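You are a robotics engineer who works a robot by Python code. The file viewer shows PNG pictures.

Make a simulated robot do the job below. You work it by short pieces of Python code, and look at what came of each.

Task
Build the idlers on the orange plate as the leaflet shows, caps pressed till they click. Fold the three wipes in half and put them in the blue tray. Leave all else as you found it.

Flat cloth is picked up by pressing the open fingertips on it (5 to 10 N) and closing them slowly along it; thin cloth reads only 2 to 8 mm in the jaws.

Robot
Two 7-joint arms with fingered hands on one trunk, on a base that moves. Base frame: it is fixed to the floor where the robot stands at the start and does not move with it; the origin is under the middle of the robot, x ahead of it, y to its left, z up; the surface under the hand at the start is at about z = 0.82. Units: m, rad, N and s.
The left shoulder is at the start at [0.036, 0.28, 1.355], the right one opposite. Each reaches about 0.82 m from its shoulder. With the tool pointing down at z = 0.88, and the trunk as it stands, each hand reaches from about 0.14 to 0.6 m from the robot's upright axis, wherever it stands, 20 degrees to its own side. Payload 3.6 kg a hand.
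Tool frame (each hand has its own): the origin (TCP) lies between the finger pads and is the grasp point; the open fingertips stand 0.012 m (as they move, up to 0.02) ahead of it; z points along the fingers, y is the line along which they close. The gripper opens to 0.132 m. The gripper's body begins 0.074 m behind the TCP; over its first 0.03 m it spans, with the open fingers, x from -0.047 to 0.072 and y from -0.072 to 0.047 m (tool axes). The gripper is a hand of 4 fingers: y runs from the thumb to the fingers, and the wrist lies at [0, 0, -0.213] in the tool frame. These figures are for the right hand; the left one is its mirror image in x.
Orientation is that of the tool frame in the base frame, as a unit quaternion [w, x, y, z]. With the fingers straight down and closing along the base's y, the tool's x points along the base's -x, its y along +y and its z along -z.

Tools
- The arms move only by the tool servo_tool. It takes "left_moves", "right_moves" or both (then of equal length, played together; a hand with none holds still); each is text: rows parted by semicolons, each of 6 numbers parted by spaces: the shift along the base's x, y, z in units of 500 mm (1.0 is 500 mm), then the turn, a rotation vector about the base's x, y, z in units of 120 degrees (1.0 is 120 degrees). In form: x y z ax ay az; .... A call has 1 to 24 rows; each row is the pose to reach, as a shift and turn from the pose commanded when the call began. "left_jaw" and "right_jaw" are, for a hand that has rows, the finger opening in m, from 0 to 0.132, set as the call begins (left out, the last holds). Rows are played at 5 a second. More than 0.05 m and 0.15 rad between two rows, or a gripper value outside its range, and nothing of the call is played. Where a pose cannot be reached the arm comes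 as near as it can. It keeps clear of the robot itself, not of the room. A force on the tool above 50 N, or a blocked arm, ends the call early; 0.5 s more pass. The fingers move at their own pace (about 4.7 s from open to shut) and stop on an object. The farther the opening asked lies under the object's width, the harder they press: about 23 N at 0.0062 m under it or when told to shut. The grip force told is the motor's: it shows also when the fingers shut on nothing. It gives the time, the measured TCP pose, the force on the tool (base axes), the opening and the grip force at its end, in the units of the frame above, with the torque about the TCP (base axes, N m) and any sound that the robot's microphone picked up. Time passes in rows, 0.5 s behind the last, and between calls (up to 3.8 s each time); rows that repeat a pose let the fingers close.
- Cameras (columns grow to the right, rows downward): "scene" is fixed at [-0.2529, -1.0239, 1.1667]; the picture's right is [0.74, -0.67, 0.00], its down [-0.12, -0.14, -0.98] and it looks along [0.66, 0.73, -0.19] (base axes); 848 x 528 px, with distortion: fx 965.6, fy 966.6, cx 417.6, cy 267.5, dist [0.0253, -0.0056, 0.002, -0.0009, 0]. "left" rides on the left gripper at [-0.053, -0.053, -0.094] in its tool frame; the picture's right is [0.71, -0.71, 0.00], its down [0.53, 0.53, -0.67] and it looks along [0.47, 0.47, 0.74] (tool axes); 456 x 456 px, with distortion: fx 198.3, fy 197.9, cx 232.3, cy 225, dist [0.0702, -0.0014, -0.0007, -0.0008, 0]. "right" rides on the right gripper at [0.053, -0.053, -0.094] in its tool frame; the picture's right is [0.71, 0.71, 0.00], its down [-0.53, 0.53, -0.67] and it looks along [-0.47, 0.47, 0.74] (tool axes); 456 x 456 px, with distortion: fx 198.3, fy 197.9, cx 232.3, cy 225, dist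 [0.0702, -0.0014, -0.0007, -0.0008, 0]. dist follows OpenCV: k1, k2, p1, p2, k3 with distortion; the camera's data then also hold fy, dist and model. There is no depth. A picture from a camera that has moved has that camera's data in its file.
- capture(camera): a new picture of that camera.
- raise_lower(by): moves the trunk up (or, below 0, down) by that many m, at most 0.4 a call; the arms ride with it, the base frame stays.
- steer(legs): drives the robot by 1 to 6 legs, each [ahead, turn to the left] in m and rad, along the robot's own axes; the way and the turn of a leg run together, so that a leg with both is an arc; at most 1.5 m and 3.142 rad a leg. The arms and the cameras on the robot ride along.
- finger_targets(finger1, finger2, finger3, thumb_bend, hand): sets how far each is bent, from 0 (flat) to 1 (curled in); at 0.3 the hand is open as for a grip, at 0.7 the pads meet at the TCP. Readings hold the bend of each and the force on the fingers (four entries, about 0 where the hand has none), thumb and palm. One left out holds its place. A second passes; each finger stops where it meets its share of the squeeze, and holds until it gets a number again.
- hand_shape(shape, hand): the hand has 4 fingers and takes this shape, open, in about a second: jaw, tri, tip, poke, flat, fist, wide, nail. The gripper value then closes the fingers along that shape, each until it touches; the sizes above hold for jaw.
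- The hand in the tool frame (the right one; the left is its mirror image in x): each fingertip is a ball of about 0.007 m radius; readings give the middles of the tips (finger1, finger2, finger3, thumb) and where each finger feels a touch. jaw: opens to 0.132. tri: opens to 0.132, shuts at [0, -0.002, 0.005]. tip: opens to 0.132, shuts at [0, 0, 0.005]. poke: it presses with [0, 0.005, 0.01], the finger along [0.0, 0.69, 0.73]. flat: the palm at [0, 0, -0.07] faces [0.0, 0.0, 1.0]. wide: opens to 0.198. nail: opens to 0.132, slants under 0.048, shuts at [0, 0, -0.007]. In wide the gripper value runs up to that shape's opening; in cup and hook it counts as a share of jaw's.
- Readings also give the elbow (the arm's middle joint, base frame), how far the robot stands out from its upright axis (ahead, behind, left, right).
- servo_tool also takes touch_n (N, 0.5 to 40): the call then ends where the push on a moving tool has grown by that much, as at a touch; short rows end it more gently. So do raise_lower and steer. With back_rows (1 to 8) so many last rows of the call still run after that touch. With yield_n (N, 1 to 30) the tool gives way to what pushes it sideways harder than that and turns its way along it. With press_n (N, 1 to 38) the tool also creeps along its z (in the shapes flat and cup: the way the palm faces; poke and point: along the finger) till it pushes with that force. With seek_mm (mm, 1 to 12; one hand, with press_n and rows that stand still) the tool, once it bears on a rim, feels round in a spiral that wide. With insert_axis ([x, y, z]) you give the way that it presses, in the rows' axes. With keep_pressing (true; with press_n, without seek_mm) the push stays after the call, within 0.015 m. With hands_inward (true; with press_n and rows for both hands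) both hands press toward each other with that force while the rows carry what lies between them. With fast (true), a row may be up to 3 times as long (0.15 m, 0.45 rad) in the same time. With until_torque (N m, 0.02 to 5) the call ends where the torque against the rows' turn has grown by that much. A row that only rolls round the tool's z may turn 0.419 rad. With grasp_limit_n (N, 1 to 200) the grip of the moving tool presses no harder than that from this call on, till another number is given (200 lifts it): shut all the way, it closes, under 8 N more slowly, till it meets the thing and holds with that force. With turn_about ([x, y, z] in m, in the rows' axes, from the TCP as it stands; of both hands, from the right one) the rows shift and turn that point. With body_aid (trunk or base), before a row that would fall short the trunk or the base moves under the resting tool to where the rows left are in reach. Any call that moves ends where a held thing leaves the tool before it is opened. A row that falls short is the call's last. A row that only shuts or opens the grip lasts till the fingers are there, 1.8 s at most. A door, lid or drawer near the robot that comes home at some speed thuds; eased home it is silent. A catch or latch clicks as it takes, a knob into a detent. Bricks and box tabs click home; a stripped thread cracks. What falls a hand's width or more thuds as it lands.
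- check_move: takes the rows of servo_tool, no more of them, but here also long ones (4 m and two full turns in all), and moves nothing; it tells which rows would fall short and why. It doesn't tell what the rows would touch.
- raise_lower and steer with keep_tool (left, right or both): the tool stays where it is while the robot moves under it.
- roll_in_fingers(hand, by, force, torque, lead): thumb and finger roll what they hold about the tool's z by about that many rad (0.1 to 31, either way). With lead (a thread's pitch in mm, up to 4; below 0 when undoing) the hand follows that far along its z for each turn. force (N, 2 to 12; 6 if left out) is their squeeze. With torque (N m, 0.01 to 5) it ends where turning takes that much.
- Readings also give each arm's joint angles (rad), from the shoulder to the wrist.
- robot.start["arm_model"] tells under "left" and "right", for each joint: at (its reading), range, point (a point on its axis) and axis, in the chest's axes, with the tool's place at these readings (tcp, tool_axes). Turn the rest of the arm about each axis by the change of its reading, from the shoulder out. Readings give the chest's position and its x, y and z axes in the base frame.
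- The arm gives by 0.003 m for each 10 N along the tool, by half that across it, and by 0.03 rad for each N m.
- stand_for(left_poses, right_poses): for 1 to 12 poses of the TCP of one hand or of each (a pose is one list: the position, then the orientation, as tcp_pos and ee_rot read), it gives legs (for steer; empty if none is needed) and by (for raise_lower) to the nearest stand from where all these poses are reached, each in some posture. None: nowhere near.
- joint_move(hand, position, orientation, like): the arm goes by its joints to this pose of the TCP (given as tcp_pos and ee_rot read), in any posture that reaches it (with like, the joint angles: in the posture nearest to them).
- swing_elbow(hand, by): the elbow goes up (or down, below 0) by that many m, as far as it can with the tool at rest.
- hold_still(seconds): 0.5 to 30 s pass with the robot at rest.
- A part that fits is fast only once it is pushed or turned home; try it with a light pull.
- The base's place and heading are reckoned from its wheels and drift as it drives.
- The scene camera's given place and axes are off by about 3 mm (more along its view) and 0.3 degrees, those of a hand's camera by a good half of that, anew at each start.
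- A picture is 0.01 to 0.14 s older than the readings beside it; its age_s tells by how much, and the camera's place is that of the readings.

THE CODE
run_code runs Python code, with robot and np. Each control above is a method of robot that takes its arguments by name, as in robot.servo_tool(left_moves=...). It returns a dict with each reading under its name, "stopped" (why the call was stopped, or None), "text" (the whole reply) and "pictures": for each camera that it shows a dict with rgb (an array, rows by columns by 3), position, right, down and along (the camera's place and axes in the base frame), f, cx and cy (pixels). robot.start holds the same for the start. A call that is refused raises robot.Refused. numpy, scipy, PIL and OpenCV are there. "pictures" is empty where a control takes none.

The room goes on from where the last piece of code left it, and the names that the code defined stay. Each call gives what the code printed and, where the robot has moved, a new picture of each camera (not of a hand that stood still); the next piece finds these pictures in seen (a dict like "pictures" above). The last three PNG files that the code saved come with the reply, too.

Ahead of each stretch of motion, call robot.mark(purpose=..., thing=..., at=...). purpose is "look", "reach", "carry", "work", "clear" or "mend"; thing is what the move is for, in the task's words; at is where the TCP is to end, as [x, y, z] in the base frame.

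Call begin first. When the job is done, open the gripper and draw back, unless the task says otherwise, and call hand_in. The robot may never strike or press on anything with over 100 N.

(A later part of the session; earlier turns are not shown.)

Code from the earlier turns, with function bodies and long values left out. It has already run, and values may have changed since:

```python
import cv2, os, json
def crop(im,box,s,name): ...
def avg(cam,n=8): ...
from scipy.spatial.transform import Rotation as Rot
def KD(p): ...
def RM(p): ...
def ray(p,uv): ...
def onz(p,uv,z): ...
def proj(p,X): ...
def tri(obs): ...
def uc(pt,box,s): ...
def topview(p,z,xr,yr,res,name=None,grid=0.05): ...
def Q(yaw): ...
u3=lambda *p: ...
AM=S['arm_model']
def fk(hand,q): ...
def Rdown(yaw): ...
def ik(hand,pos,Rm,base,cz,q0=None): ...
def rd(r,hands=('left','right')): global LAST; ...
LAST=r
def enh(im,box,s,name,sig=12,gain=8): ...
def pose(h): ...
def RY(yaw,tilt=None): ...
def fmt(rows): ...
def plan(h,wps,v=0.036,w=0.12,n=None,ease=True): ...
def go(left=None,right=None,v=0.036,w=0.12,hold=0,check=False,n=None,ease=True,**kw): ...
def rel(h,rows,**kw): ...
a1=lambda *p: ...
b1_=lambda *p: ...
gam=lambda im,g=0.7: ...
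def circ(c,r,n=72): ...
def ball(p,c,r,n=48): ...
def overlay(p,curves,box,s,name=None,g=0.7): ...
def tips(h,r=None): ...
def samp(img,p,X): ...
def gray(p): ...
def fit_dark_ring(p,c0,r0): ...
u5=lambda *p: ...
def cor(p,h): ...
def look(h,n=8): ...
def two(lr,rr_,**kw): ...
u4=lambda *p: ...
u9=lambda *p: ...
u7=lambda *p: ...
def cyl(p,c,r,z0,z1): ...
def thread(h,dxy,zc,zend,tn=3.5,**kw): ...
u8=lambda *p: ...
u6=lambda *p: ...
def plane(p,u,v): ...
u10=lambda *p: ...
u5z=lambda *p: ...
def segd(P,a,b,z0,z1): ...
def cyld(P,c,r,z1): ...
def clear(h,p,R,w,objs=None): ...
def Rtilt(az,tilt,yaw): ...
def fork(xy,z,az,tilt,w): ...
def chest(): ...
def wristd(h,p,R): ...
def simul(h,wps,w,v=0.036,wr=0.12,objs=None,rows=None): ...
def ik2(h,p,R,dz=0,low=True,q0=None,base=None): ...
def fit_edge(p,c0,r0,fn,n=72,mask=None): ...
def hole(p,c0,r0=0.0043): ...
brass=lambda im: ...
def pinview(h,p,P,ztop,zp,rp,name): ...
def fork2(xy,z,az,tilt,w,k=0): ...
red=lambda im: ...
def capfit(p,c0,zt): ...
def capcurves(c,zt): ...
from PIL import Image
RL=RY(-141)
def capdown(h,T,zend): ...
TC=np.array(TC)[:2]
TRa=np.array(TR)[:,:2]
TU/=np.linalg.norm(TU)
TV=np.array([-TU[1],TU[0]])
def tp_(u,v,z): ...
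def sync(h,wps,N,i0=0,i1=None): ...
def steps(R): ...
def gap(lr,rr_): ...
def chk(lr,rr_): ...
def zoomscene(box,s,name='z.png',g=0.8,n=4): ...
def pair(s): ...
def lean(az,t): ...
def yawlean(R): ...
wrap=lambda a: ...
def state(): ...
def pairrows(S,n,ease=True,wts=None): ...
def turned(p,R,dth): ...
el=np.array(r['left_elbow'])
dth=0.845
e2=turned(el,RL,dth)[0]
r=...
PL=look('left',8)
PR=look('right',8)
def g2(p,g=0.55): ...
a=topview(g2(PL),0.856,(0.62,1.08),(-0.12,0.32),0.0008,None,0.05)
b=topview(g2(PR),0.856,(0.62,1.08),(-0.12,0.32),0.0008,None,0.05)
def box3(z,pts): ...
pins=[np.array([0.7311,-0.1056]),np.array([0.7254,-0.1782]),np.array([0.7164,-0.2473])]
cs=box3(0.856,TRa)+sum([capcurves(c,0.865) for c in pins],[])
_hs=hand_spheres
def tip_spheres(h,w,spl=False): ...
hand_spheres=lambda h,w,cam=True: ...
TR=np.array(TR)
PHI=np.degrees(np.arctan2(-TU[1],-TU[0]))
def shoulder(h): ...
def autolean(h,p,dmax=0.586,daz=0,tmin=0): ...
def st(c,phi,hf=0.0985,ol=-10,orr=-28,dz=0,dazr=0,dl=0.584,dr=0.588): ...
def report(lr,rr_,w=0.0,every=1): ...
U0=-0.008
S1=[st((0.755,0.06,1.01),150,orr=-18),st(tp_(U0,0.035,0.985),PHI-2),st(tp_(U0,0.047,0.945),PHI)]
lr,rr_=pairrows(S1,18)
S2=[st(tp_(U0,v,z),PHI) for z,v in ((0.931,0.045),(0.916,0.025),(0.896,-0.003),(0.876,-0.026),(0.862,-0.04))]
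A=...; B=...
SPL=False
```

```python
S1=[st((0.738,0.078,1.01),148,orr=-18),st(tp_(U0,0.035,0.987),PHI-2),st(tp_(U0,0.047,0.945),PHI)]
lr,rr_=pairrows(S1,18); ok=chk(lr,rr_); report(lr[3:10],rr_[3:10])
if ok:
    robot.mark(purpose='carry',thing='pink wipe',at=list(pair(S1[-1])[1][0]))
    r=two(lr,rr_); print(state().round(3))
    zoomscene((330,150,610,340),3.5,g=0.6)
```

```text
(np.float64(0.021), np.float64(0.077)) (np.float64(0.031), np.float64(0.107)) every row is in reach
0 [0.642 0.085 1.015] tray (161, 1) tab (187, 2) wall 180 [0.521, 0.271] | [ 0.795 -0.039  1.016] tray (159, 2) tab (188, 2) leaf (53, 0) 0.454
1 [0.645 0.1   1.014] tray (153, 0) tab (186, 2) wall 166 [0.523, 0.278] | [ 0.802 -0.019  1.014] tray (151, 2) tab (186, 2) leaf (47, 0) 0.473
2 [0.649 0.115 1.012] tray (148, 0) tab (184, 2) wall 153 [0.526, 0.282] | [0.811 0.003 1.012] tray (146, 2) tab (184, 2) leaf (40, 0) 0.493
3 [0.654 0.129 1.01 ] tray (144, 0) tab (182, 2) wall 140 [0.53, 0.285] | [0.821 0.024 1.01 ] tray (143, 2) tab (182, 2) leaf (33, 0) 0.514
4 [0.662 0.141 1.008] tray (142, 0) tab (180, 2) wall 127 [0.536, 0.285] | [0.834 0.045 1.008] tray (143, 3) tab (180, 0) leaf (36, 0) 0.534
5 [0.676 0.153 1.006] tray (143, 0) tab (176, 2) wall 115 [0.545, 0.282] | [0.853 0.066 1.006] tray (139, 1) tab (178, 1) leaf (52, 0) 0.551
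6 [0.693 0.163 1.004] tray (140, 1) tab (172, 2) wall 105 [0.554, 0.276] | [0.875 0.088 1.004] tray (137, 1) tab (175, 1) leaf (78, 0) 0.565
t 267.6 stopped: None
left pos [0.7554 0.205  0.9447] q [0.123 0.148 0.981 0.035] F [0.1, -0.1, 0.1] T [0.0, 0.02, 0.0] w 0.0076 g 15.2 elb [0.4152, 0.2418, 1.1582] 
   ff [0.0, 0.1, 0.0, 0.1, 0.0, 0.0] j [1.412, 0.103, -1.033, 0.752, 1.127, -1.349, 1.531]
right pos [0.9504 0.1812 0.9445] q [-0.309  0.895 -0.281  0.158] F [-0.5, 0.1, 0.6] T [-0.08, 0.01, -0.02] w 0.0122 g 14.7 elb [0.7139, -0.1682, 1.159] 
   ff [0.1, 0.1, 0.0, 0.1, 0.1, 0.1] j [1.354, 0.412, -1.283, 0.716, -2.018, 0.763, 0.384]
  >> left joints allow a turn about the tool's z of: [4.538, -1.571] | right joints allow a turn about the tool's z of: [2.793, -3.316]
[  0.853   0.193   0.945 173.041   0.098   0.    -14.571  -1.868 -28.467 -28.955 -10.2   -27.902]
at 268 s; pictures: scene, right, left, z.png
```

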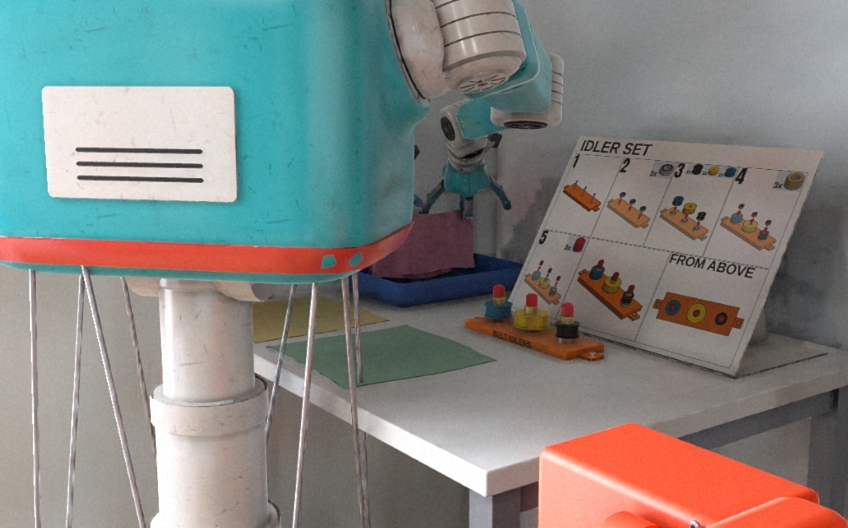

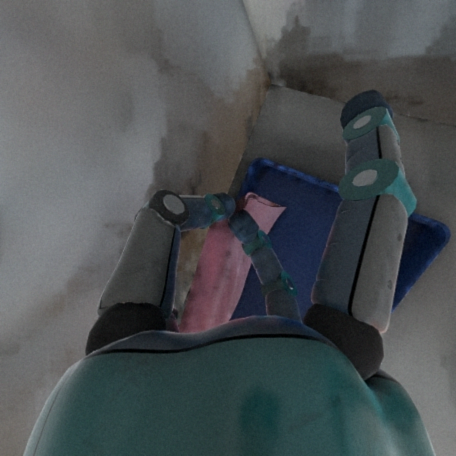

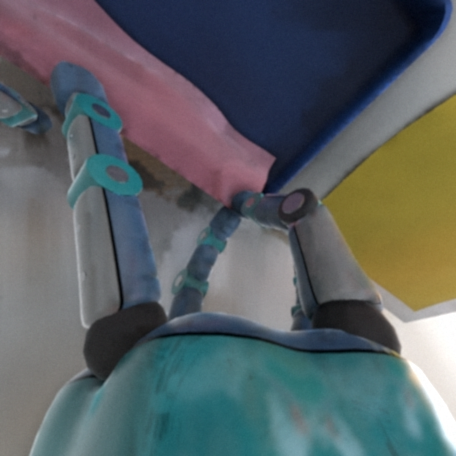

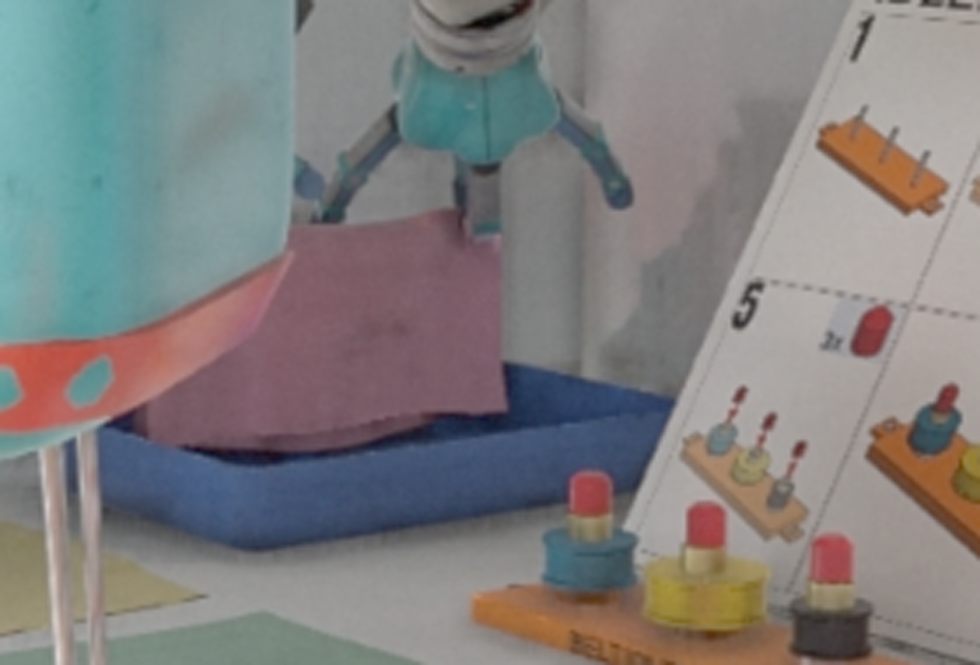

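```python
PL=look('left',8); PR=look('right',8)
def line(a,b,n=25): return np.array([np.array(a)*(1-t)+np.array(b)*t for t in np.linspace(0,1,n)])
cs=box3(0.856,TR)+[line(tp_(U0-0.11,0.047,0.84),tp_(U0+0.11,0.047,0.84))]
overlay(PL,cs,(60,0,456,260),2.5,'o.png',g=0.5); overlay(PR,cs,(150,120,456,350),3.2,'o2.png',g=0.45);
```

```text
at 268 s; pictures: o.png, o2.png
```

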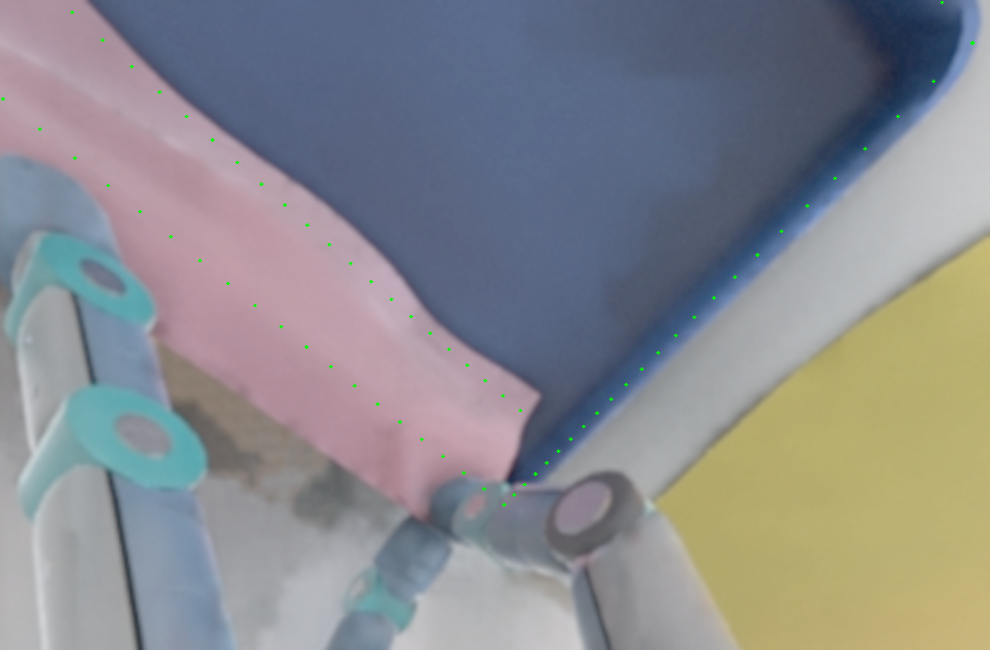

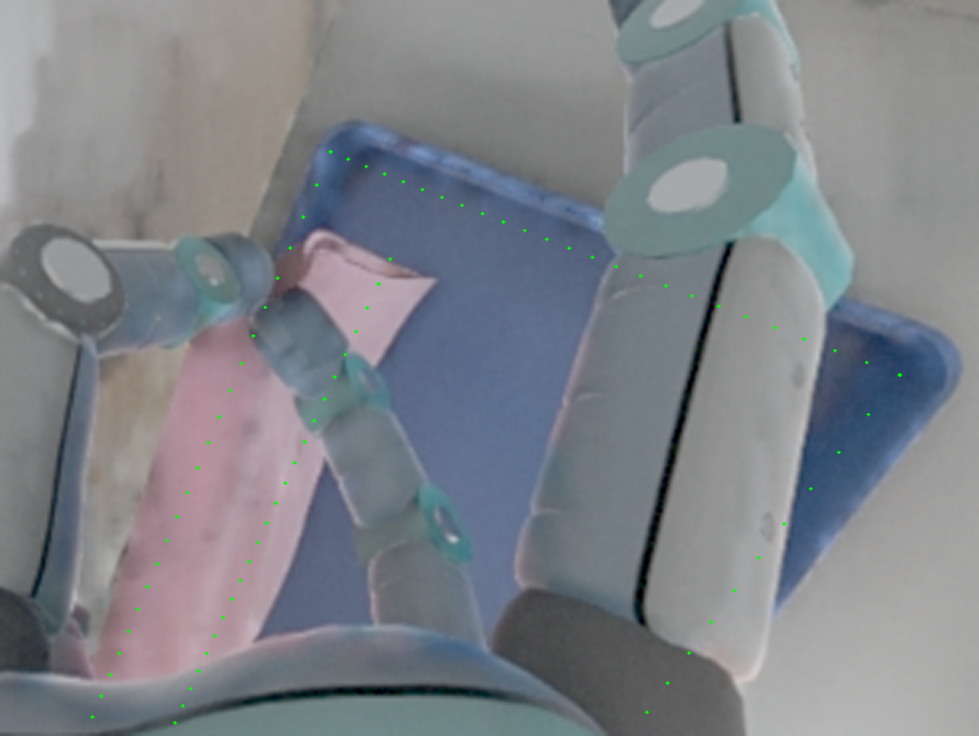

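```python
TR=np.array([tp_(u,v,0)[:2] for u,v in ((-0.137,-0.078),(0.137,-0.078),(0.137,0.076),(-0.137,0.076))])
U0=-0.004
S2=[st(tp_(U0,v,z),PHI) for z,v in ((0.929,0.053),(0.917,0.036),(0.897,0.003),(0.877,-0.025),(0.863,-0.039))]
lr,rr_=pairrows(S2,16); ok=chk(lr,rr_); report(lr,rr_,every=3)
if ok:
    robot.mark(purpose='carry',thing='pink wipe',at=list(pair(S2[-1])[1][0]))
    r=two(lr,rr_); print(state().round(3))
    zoomscene((330,150,610,340),3.5,g=0.6)
```

```text
(np.float64(0.011), np.float64(0.018)) (np.float64(0.011), np.float64(0.041)) every row is in reach
0 [0.757 0.208 0.941] tray (67, 2) tab (94, 2) wall 55 [0.584, 0.25] | [0.952 0.184 0.941] tray (67, 2) tab (105, 2) leaf (112, 6) 0.587
3 [0.76  0.208 0.925] tray (51, 2) tab (76, 2) wall 54 [0.583, 0.252] | [0.955 0.184 0.925] tray (53, 2) tab (89, 2) leaf (103, 6) 0.588
6 [0.757 0.183 0.91 ] tray (42, 2) tab (63, 2) wall 79 [0.584, 0.239] | [0.952 0.159 0.91 ] tray (36, 2) tab (74, 2) leaf (92, 6) 0.587
9 [0.754 0.158 0.895] tray (35, 2) tab (48, 2) wall 104 [0.584, 0.228] | [0.949 0.134 0.895] tray (38, 2) tab (59, 2) leaf (79, 6) 0.587
12 [0.751 0.133 0.877] tray (30, 2) tab (30, 2) wall 129 [0.584, 0.217] | [0.946 0.109 0.877] tray (25, 1) tab (42, 2) leaf (63, 6) 0.588
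15 [0.749 0.119 0.863] tray (13, 3) tab (14, 2) wall 143 [0.584, 0.211] | [0.945 0.095 0.863] tray (6, 1) tab (27, 2) leaf (51, 6) 0.587
t 271.6 stopped: None
left pos [0.7495 0.1183 0.8636] q [0.138 0.144 0.98  0.019] F [0.0, -0.2, 0.1] T [0.03, 0.0, 0.0] w 0.0076 g 15.0 elb [0.414, 0.1991, 1.1088] 
   ff [0.1, 0.1, 0.0, 0.0, 0.0, 0.0] j [1.288, -0.058, -1.093, 0.745, 1.005, -1.218, 1.681]
right pos [0.9448 0.0948 0.8633] q [-0.176  0.933 -0.293  0.111] F [-0.4, 0.2, 0.6] T [-0.07, -0.02, -0.02] w 0.0122 g 14.7 elb [0.722, -0.194, 1.1341] 
   ff [0.0, 0.0, 0.0, 0.0, 0.0, 0.1] j [1.257, 0.469, -1.29, 0.707, -1.869, 0.939, 0.204]
  >> left joints allow a turn about the tool's z of: [4.712, -1.396] | right joints allow a turn about the tool's z of: [2.793, -3.142]
[  0.847   0.107   0.863 173.139   0.098   0.    -16.01    0.145 -18.315 -15.547  -9.857 -28.008]
at 272 s; pictures: scene, right, left, z.png
```

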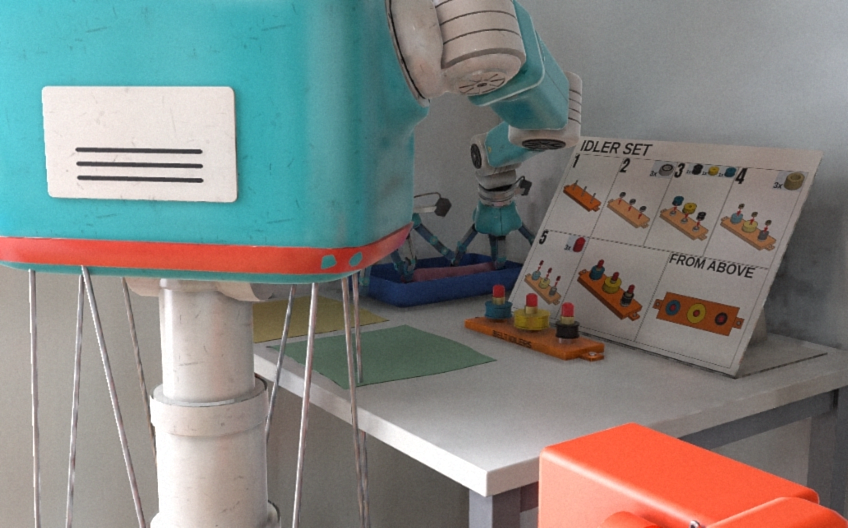

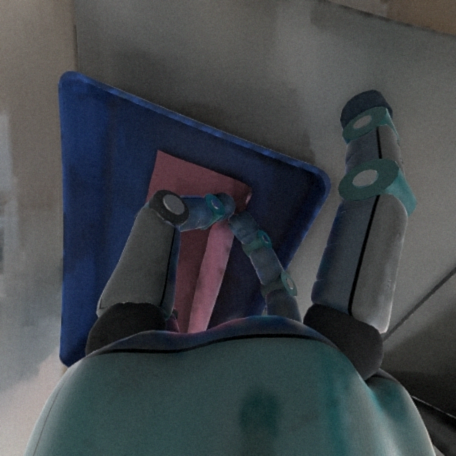

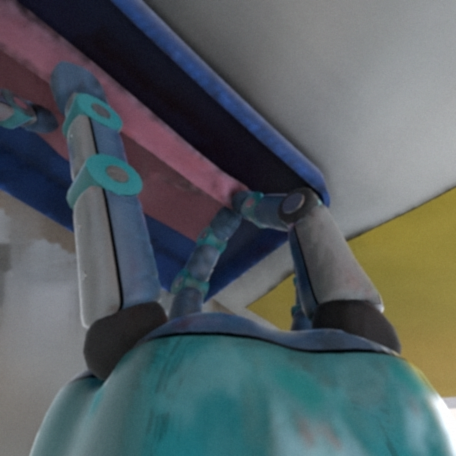

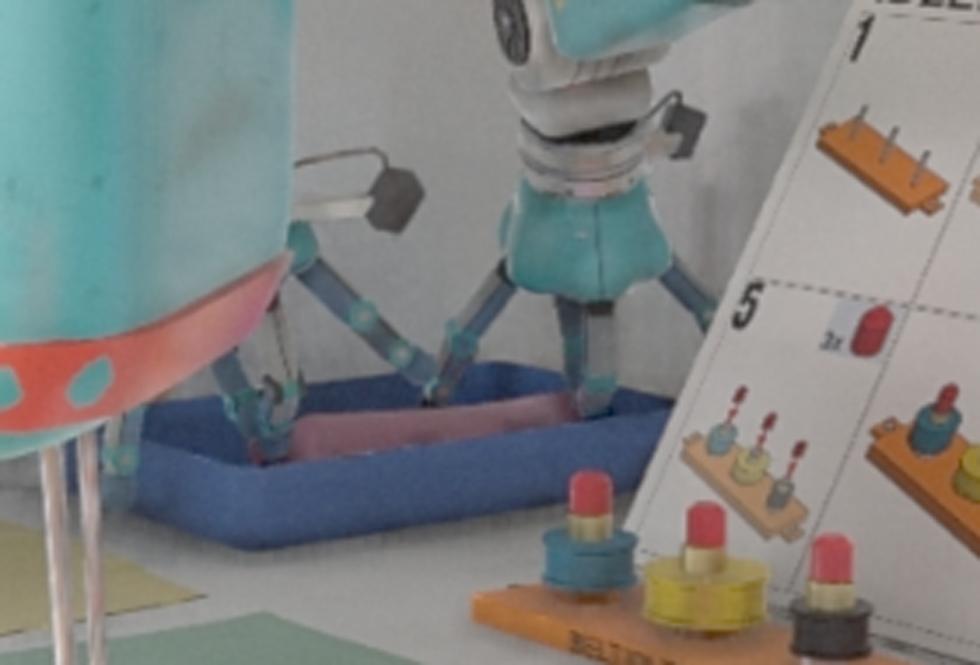

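```python
PL=look('left',8); PR=look('right',8)
def uv(P): P=np.array(P)[:2]-TC; return np.array([P@TU,P@TV]).round(3)
cs=box3(0.856,TR)+box3(0.822,TR)
overlay(PL,cs,(0,0,400,320),2.5,'o.png',g=0.45); overlay(PR,cs,(40,50,360,370),3,'o2.png',g=0.42)
print(uv(onz(PR,(158,150),0.824)),uv(onz(PR,(146,200),0.824)),uv(onz(PR,(172,315),0.824)),uv(onz(PL,(196,240),0.822)),uv(onz(PL,(60,140),0.822)))
```

```text
[0.108 0.035] [0.064 0.038] [-0.052 -0.013] [-0.099  0.04 ] [0.037 0.036]
at 272 s; pictures: o.png, o2.png
```

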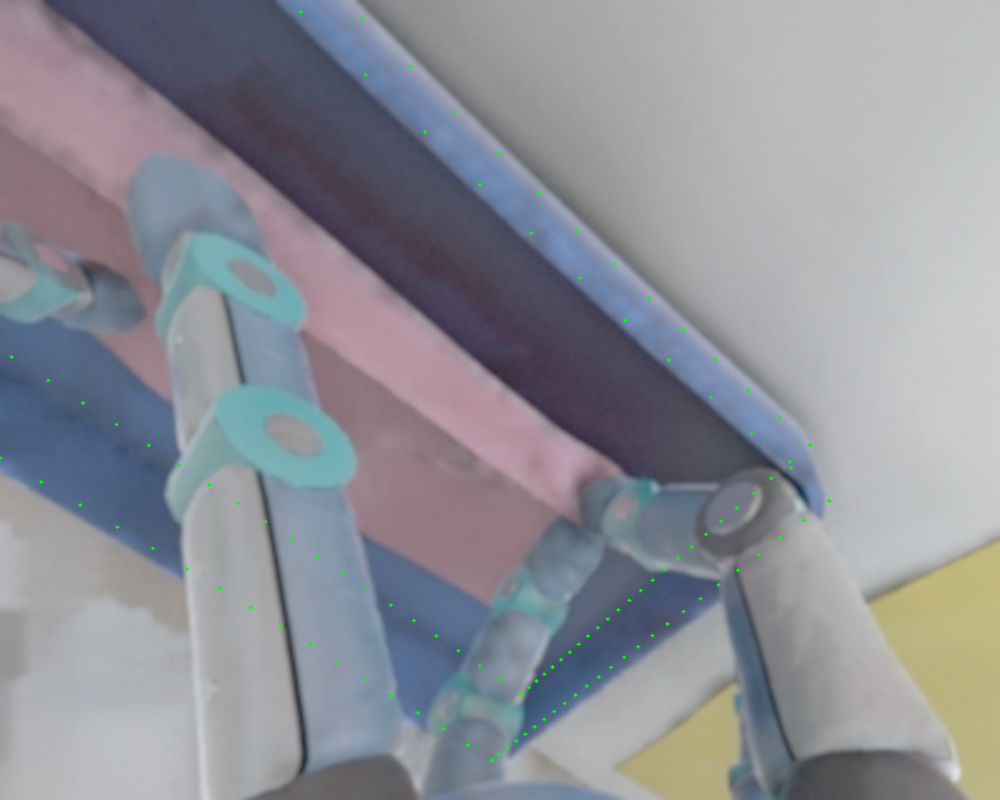

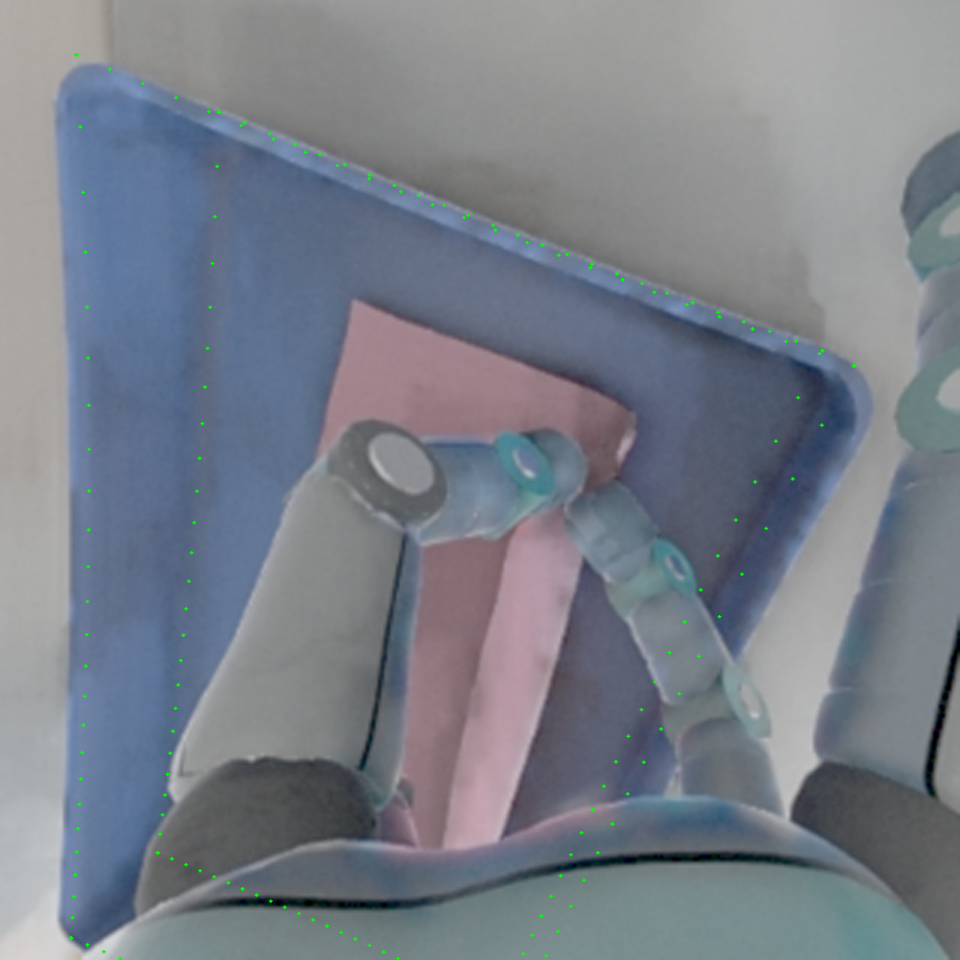

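```python
robot.mark(purpose='clear',thing='pink wipe',at=[0.94,0.10,0.93])
rows=[np.r_[TV*a,b] for a,b in ((-0.002,0.001),(-0.005,0.003),(-0.007,0.005),(-0.008,0.008))]
r=two(rows,rows,left_jaw=0.026,right_jaw=0.026)
print(r['left_fingertips'],r['right_fingertips'])
PL=look('left',6); PR=look('right',6)
overlay(PL,[],(0,0,400,320),2.5,'o.png',g=0.45); overlay(PR,[],(40,50,360,370),3,'o2.png',g=0.42);
```

```text
t 272.9 stopped: None
left pos [0.748  0.1111 0.8708] q [0.138 0.143 0.98  0.019] F [0.0, -0.1, -0.1] T [0.02, 0.0, 0.01] w 0.027 g 0.1 elb [0.4149, 0.1998, 1.1111] 
   ff [0.1, 0.0, 0.0, 0.0, 0.1, 0.1] j [1.293, -0.054, -1.091, 0.782, 1.0, -1.241, 1.71]
right pos [0.9442 0.087  0.8716] q [-0.175  0.933 -0.293  0.111] F [0.0, 0.7, 1.0] T [-0.11, 0.02, -0.03] w 0.0274 g 0.1 elb [0.7301, -0.209, 1.139] 
   ff [0.1, 0.6, 0.1, 0.1, 0.0, 0.0] j [1.255, 0.522, -1.295, 0.796, -1.88, 0.956, 0.246]
  >> left joints allow a turn about the tool's z of: [4.712, -1.396] | right joints allow a turn about the tool's z of: [2.793, -3.142]
[[-0.0925, 0.0002, -0.0054], [-0.0002, 0.0202, 0.0044], [0.0961, 0.0001, -0.0084], [0.0, -0.0194, 0.0053]] [[0.0963, 0.0, -0.0092], [0.0001, 0.02, 0.0051], [-0.093, 0.0006, -0.0073], [-0.0003, -0.0193, 0.0044]]
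at 273 s; pictures: scene, right, left, o.png, o2.png
```

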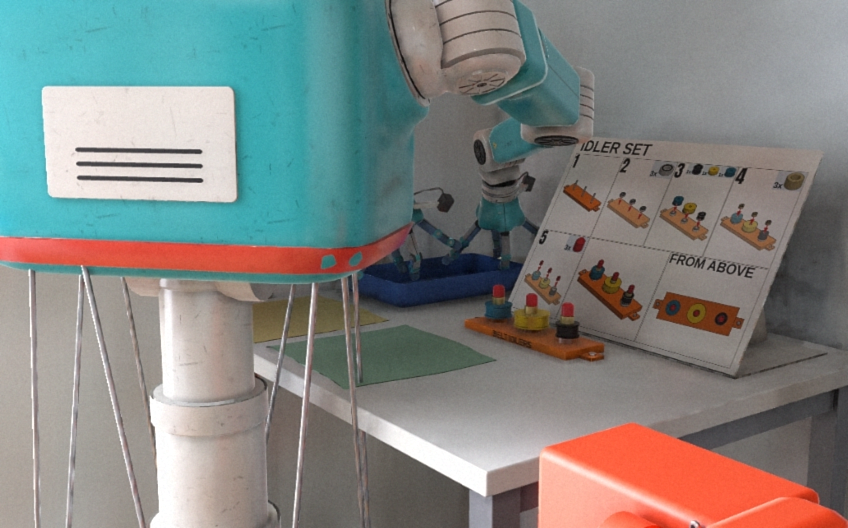

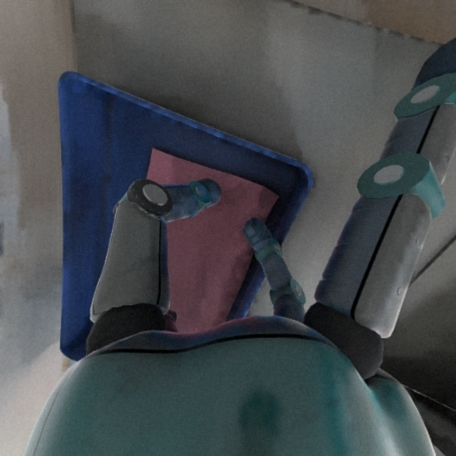

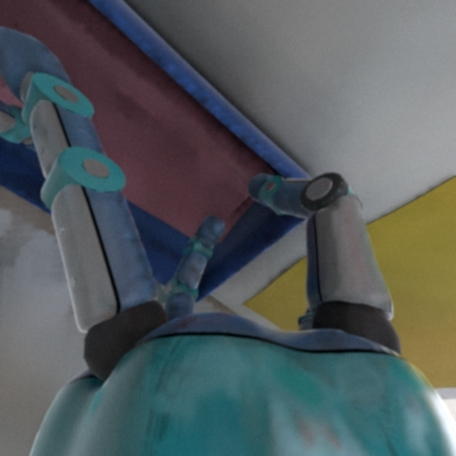

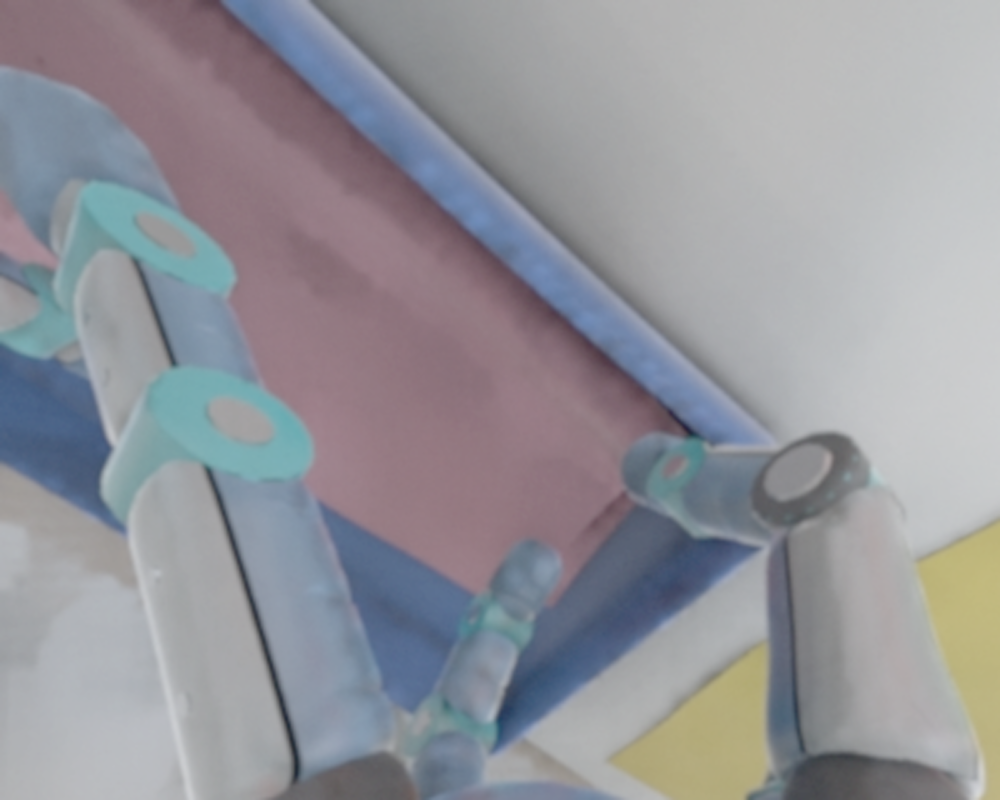

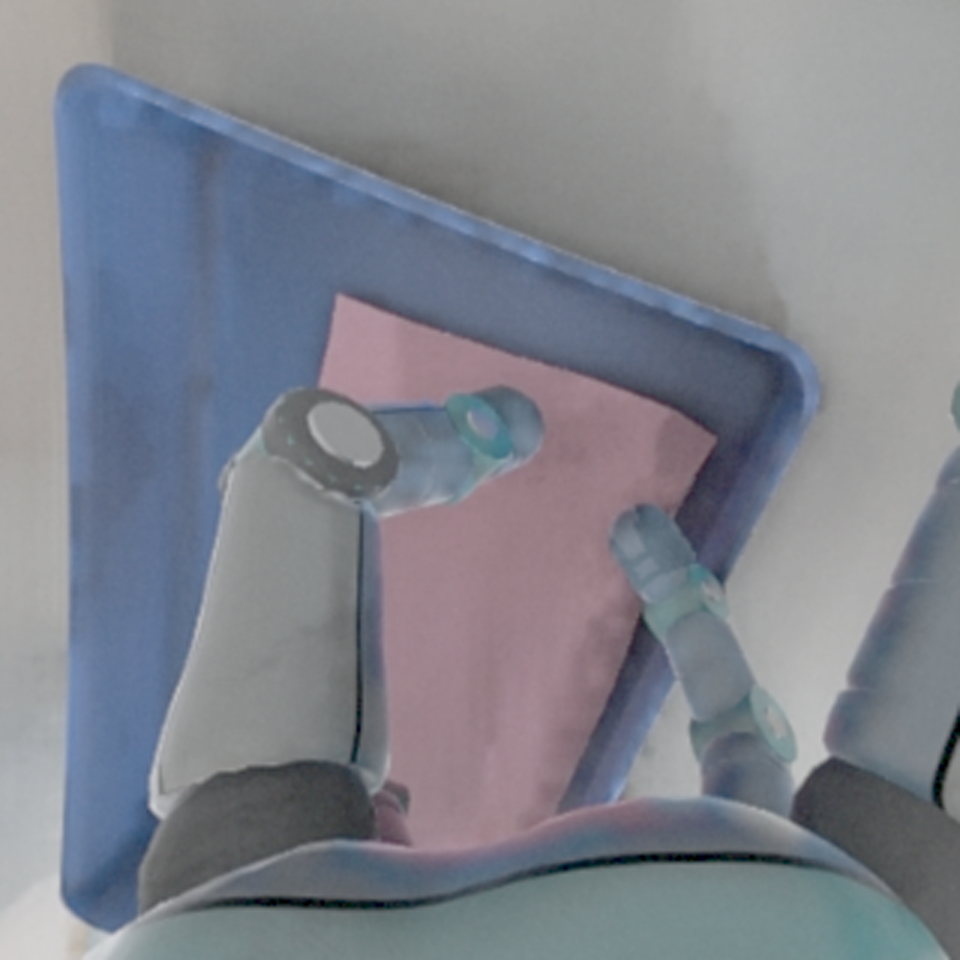

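```python
import os,glob
print([f for f in sorted(glob.glob('*'))][:200])
im=np.array(Image.open('right_now.png').convert('RGB').resize((456,456),Image.LANCZOS))
Rq=Rot.from_quat([-0.333,0.943,0.0,0.001]); pq=np.array([0.6651,-0.465,0.8897])
p1,R1=pose('right'); Pn=avg('right',1); q=dict(Pn); q['rgb']=im
q['position']=pq+Rq.apply(R1.inv().apply(np.array(Pn['position'])-p1))
for k in ('right','down','along'): q[k]=Rq.apply(R1.inv().apply(np.array(Pn[k])))
for name,uvp in (('leg foot',(305,64)),('rear leg foot',(160,64)),('rail end',(391,63)),('rail end2',(397,42)),('rail far',(455,57)),('base corner',(296,29)),('base2',(430,22))):
    print(name,[onz(q,uvp,z).round(3) for z in (0,0.15,0.3,0.6,0.8)])
S=avg('scene',2)
for uvp in ((540,447),(631,423),(847,488),(690,500)):
    print(uvp,[onz(S,uvp,z).round(3) for z in (0.85,0.92,1.0)])
```

```text
['L.png', 'R.png', 'a.png', 'b.png', 'c.png', 'left_now.png', 'now.json', 'o.png', 'o2.png', 'o3.png', 'pics', 'printed.txt', 'right_now.png', 'scene_now.png', 'tv.png', 'tv2.png', 'z.png']
leg foot [array([ 0.395, -0.439,  0.   ]), array([ 0.435, -0.455,  0.15 ]), array([ 0.474, -0.47 ,  0.3  ]), array([ 0.554, -0.501,  0.6  ]), array([ 0.607, -0.522,  0.8  ])]
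rear leg foot [array([ 0.934, -0.496,  0.   ]), array([ 0.892, -0.503,  0.15 ]), array([ 0.85, -0.51,  0.3 ]), array([ 0.765, -0.524,  0.6  ]), array([ 0.708, -0.533,  0.8  ])]
rail end [array([ 0.086, -0.397,  0.   ]), array([ 0.173, -0.419,  0.15 ]), array([ 0.26 , -0.441,  0.3  ]), array([ 0.434, -0.485,  0.6  ]), array([ 0.55 , -0.514,  0.8  ])]
rail end2 [array([ 0.092, -0.451,  0.   ]), array([ 0.178, -0.465,  0.15 ]), array([ 0.264, -0.479,  0.3  ]), array([ 0.436, -0.506,  0.6  ]), array([ 0.551, -0.524,  0.8  ])]
rail far [array([-0.123, -0.378,  0.   ]), array([-0.004, -0.403,  0.15 ]), array([ 0.115, -0.428,  0.3  ]), array([ 0.352, -0.478,  0.6  ]), array([ 0.511, -0.511,  0.8  ])]
base corner [array([ 0.44 , -0.532,  0.   ]), array([ 0.473, -0.534,  0.15 ]), array([ 0.506, -0.535,  0.3  ]), array([ 0.572, -0.538,  0.6  ]), array([ 0.616, -0.54 ,  0.8  ])]
base2 [array([ 0.012, -0.483,  0.   ]), array([ 0.11 , -0.492,  0.15 ]), array([ 0.208, -0.501,  0.3  ]), array([ 0.405, -0.519,  0.6  ]), array([ 0.536, -0.53 ,  0.8  ])]
(540, 447) [array([ 0.373, -0.491,  0.85 ]), array([ 0.235, -0.609,  0.92 ]), array([ 0.077, -0.744,  1.   ])]
(631, 423) [array([ 0.485, -0.508,  0.85 ]), array([ 0.322, -0.622,  0.92 ]), array([ 0.136, -0.753,  1.   ])]
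(847, 488) [array([ 0.489, -0.712,  0.85 ]), array([ 0.325, -0.781,  0.92 ]), array([ 0.138, -0.86 ,  1.   ])]
(690, 500) [array([ 0.376, -0.642,  0.85 ]), array([ 0.237, -0.726,  0.92 ]), array([ 0.078, -0.823,  1.   ])]
at 273 s; pictures: none, as the robot has not moved
```

```python
fs=sorted(glob.glob('pics/*'),key=os.path.getmtime); print(len(fs)); print(fs[-45:])
print(fs[:12])
```

```text
2190
['pics/620_left.json', 'pics/252_left.png', 'pics/000_right.json', 'pics/203_left.png', 'pics/043_scene.png', 'pics/529_left.json', 'pics/416_right.json', 'pics/126_right.png', 'pics/225_left.json', 'pics/713_left.json', 'pics/831_left.png', 'pics/455_right.json', 'pics/313_right.png', 'pics/576_left.json', 'pics/161_left.json', 'pics/768_right.json', 'pics/134_left.json', 'pics/274_left.png', 'pics/931_left.png', 'pics/883_left.json', 'pics/631_left.png', 'pics/298_scene.json', 'pics/555_scene.png', 'pics/951_scene.json', 'pics/605_left.json', 'pics/082_scene.json', 'pics/724_right.png', 'pics/1057_scene.json', 'pics/505_right.json', 'pics/733_scene.png', 'pics/534_right.json', 'pics/847_left.json', 'pics/792_left.png', 'pics/816_right.json', 'pics/1015_right.png', 'pics/012_scene.json', 'pics/267_left.json', 'pics/636_right.png', 'pics/544_right.json', 'pics/085_scene.json', 'pics/636_scene.png', 'pics/017_right.png', 'pics/588_left.json', 'pics/719_right.png', 'pics/961_scene.json']
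['pics/294_right.json', 'pics/147_right.json', 'pics/813_left.json', 'pics/220_scene.json', 'pics/1013_right.json', 'pics/001_scene.png', 'pics/273_left.json', 'pics/544_left.json', 'pics/021_right.json', 'pics/090_right.png', 'pics/938_right.png', 'pics/687_left.png']
at 273 s; pictures: none, as the robot has not moved
```

```python
import json,re
fs=sorted(glob.glob('pics/*_right.json'),key=lambda f:int(re.findall(r'\d+',f)[0]))
J=json.load(open(fs[-1])); print(J)
last=None; keep=[]
for f in fs:
    J=json.load(open(f)); pos=np.array(J['position'])
    if last is None or np.linalg.norm(pos-last)>0.01: keep.append((f,pos.round(3)))
    last=pos
print([(f[5:-11],list(map(float,p_))) for f,p_ in keep[-22:]])
```

```text
{'position': [0.9865, 0.0716, 0.984], 'right': [0.2091, -0.9566, -0.203], 'down': [-0.8967, -0.2704, 0.3506], 'along': [-0.3902, 0.1088, -0.9143], 'f': 198.3, 'cx': 232.3, 'cy': 225.0, 'fy': 197.9, 'dist': [0.0702, -0.0014, -0.0007, -0.0008, 0], 'model': 'radial', 'age_s': 0.108}
[('468', [0.683, -0.42, 0.994]), ('490', [0.718, -0.253, 1.0]), ('502', [0.718, -0.254, 0.948]), ('521', [0.649, -0.512, 0.968]), ('756', [0.648, -0.509, 0.927]), ('768', [0.659, -0.54, 0.984]), ('837', [0.706, -0.368, 0.995]), ('849', [0.71, -0.324, 0.976]), ('856', [0.728, -0.45, 0.948]), ('868', [0.728, -0.448, 0.928]), ('870', [0.714, -0.297, 1.002]), ('883', [0.717, -0.252, 0.973]), ('911', [0.476, -0.497, 0.952]), ('920', [0.474, -0.502, 0.926]), ('936', [0.494, -0.516, 0.96]), ('952', [0.515, -0.507, 0.926]), ('965', [0.515, -0.507, 0.966]), ('973', [0.636, -0.538, 1.114]), ('976', [0.856, -0.118, 1.114]), ('1001', [0.974, 0.14, 1.056]), ('1024', [0.987, 0.079, 0.976]), ('1048', [0.986, 0.072, 0.984])]
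at 273 s; pictures: none, as the robot has not moved
```

```python
def loadp(i,h='right'):
    J=json.load(open(f'pics/{i}_{h}.json')); q=dict(Pn); q.update({k:np.array(v) if isinstance(v,list) else v for k,v in J.items()}); q['rgb']=np.array(Image.open(f'pics/{i}_{h}.png').convert('RGB')); return q
ims=[]
for i in ('768','936','973'):
    q=g2(loadp(i),0.6); ims.append(topview(q,0.0,(-0.4,0.7),(-1.0,0.0),0.0025,None,0.1))
Image.fromarray(np.hstack(ims)).save('tv.png')
a=cv2.resize(gam(loadp('973')['rgb'],0.55)[0:240,200:456],None,fx=3.5,fy=3.5,interpolation=cv2.INTER_CUBIC); Image.fromarray(a).save('o.png')
a=cv2.resize(gam(loadp('936')['rgb'],0.55)[0:240,200:456],None,fx=3.5,fy=3.5,interpolation=cv2.INTER_CUBIC); Image.fromarray(a).save('o2.png')
```

```text
at 273 s; pictures: tv.png, o.png, o2.png
```

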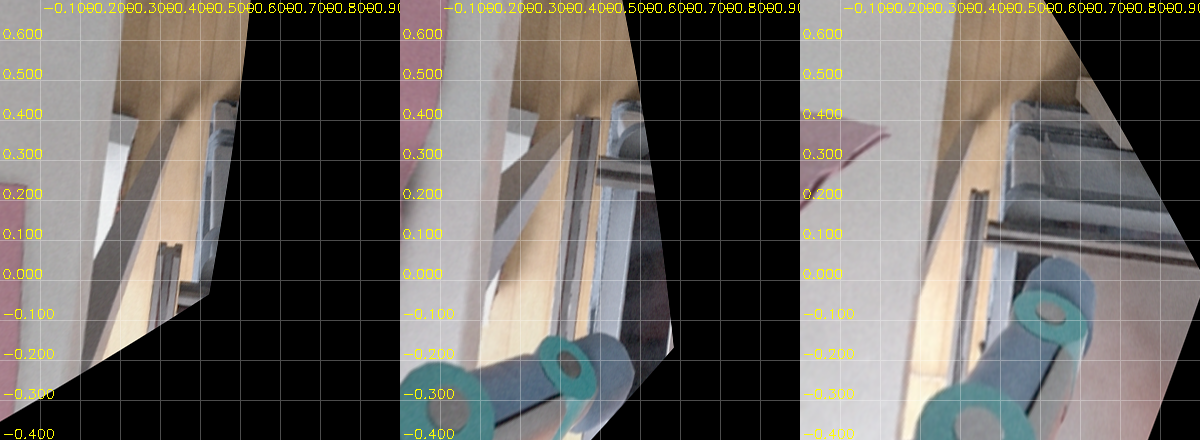

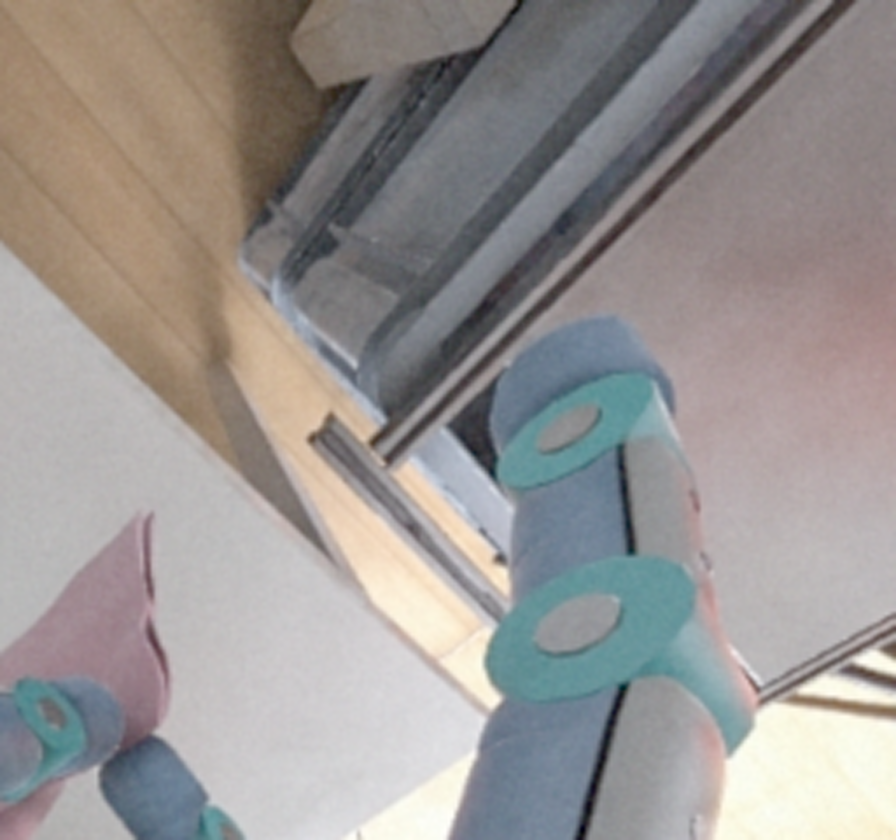

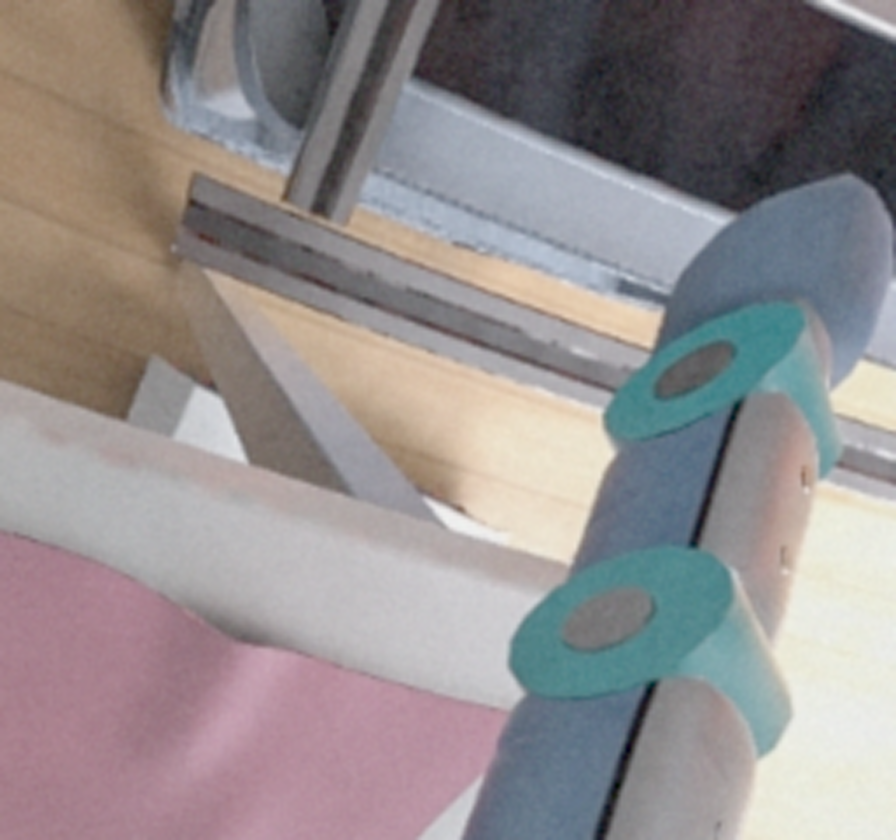

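```python
SPL=True
s0=state(); print(s0.round(3))
s1=list(s0); s1[0]-=0.008; s1[1]+=0.012; s1[2]=0.915
S=[s1,st((0.775,0.10,0.945),165,hf=0.10,orr=-20),st((0.728,0.045,0.945),143,hf=0.10,orr=-12)]
print(np.round(S,3))
lr,rr_=pairrows(S,11); ok=chk(lr,rr_); report(lr,rr_,w=0.04)
def arc(b,L,dth,a=0.045,n=6):
    out=[]; x,y,th=b; cx,cy=x+a*np.cos(th),y+a*np.sin(th)
    for i in range(n):
        cx+=L/n*np.cos(th+dth/n/2); cy+=L/n*np.sin(th+dth/n/2); th+=dth/n; out.append((cx-a*np.cos(th),cy-a*np.sin(th),th))
    return out
def moved(p,R,b0,b1): Z=Rot.from_euler('z',b1[2]-b0[2]); return Z.apply(np.array(p)-[b0[0],b0[1],0])+[b1[0],b1[1],0],Z*R
def corners(b): Z=Rot.from_euler('z',b[2]); return (Z.apply([[0.26,-0.225,0],[-0.26,-0.225,0],[-0.26,0.225,0],[0.26,0.225,0]])[:,:2]+b[:2]).round(3)
b0=LAST['robot x, y, heading']; A,B=pair(S[-1])
for b in arc(b0,-0.10,-0.30):
    c=corners(b); print(np.round(b,3),'rear right gap',round(c[1][1]+0.49+0.112*(c[1][0]-0.1),3),moved(*A,b0,b)[0].round(3),moved(*B,b0,b)[0].round(3),clear('right',*moved(*B,b0,b),0.05,{})['leaf'])
```

```text
[  0.846   0.099   0.871 172.997   0.099  -0.    -16.012   0.129 -18.283 -15.439  -9.601 -27.866]
[[  0.838   0.111   0.915 172.997   0.099  -0.    -16.012   0.129 -18.283 -15.439  -9.601 -27.866]
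 [  0.775   0.1     0.945 165.      0.1     0.     -0.      0.     -0.     -0.    -10.    -20.   ]
 [  0.728   0.045   0.945 143.      0.1     0.     -0.      0.     -0.     -0.    -10.    -12.   ]]
(np.float64(0.022), np.float64(0.113)) (np.float64(0.027), np.float64(0.156)) every row is in reach
0 [0.746 0.117 0.89 ] tray (23, 3) tab (48, 2) wall 140 [0.575, 0.226] | [0.942 0.093 0.89 ] tray (18, 1) tab (52, 1) leaf (60, 6) 0.578
1 [0.742 0.123 0.91 ] tray (44, 3) tab (69, 2) wall 135 [0.567, 0.241] | [0.938 0.099 0.911] tray (39, 1) tab (73, 1) leaf (74, 6) 0.574
2 [0.734 0.123 0.922] tray (55, 3) tab (82, 2) wall 135 [0.561, 0.249] | [0.93  0.098 0.923] tray (50, 1) tab (85, 1) leaf (81, 5) 0.571
3 [0.719 0.124 0.933] tray (64, 3) tab (100, 2) wall 136 [0.56, 0.25] | [0.916 0.094 0.933] tray (60, 1) tab (98, 1) leaf (85, 5) 0.578
4 [0.701 0.125 0.941] tray (75, 1) tab (112, 3) wall 137 [0.563, 0.247] | [0.897 0.087 0.941] tray (71, 1) tab (110, 1) leaf (86, 1) 0.59
5 [0.684 0.126 0.945] tray (81, 1) tab (117, 3) wall 139 [0.56, 0.251] | [0.878 0.078 0.945] tray (78, 1) tab (116, 1) leaf (83, 0) 0.592
6 [0.671 0.125 0.945] tray (85, 1) tab (117, 1) wall 141 [0.549, 0.264] | [0.862 0.066 0.945] tray (81, 3) tab (117, 1) leaf (64, 0) 0.575
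7 [0.661 0.122 0.945] tray (88, 1) tab (117, 1) wall 146 [0.539, 0.273] | [0.846 0.046 0.945] tray (78, 3) tab (117, 1) leaf (35, 0) 0.55
8 [0.654 0.116 0.945] tray (89, 1) tab (117, 1) wall 150 [0.533, 0.276] | [0.831 0.023 0.945] tray (81, 3) tab (117, 1) leaf (4, 0) 0.523
9 [0.65  0.11  0.945] tray (90, 1) tab (117, 1) wall 149 [0.529, 0.277] | [0.818 0.001 0.945] tray (90, 2) tab (117, 1) leaf (-7, 0) 0.499
10 [0.648 0.105 0.945] tray (90, 1) tab (117, 1) wall 149 [0.527, 0.276] | [ 0.808 -0.015  0.945] tray (93, 2) tab (117, 1) leaf (0, 0) 0.481
[ 0.241 -0.132  0.564] rear right gap 0.034 [0.644 0.078 0.945] [ 0.798 -0.05   0.945] (9, 0)
[ 0.226 -0.139  0.514] rear right gap 0.028 [0.639 0.051 0.945] [ 0.785 -0.085  0.945] (19, 0)
[ 0.21  -0.145  0.464] rear right gap 0.026 [0.632 0.024 0.945] [ 0.772 -0.119  0.945] (30, 0)
[ 0.194 -0.15   0.414] rear right gap 0.024 [ 0.624 -0.002  0.945] [ 0.756 -0.152  0.945] (44, 0)
[ 0.178 -0.154  0.364] rear right gap 0.023 [ 0.614 -0.028  0.945] [ 0.739 -0.184  0.945] (58, 0)
[ 0.161 -0.157  0.314] rear right gap 0.025 [ 0.603 -0.053  0.945] [ 0.721 -0.216  0.945] (75, 0)
at 273 s; pictures: scene
```

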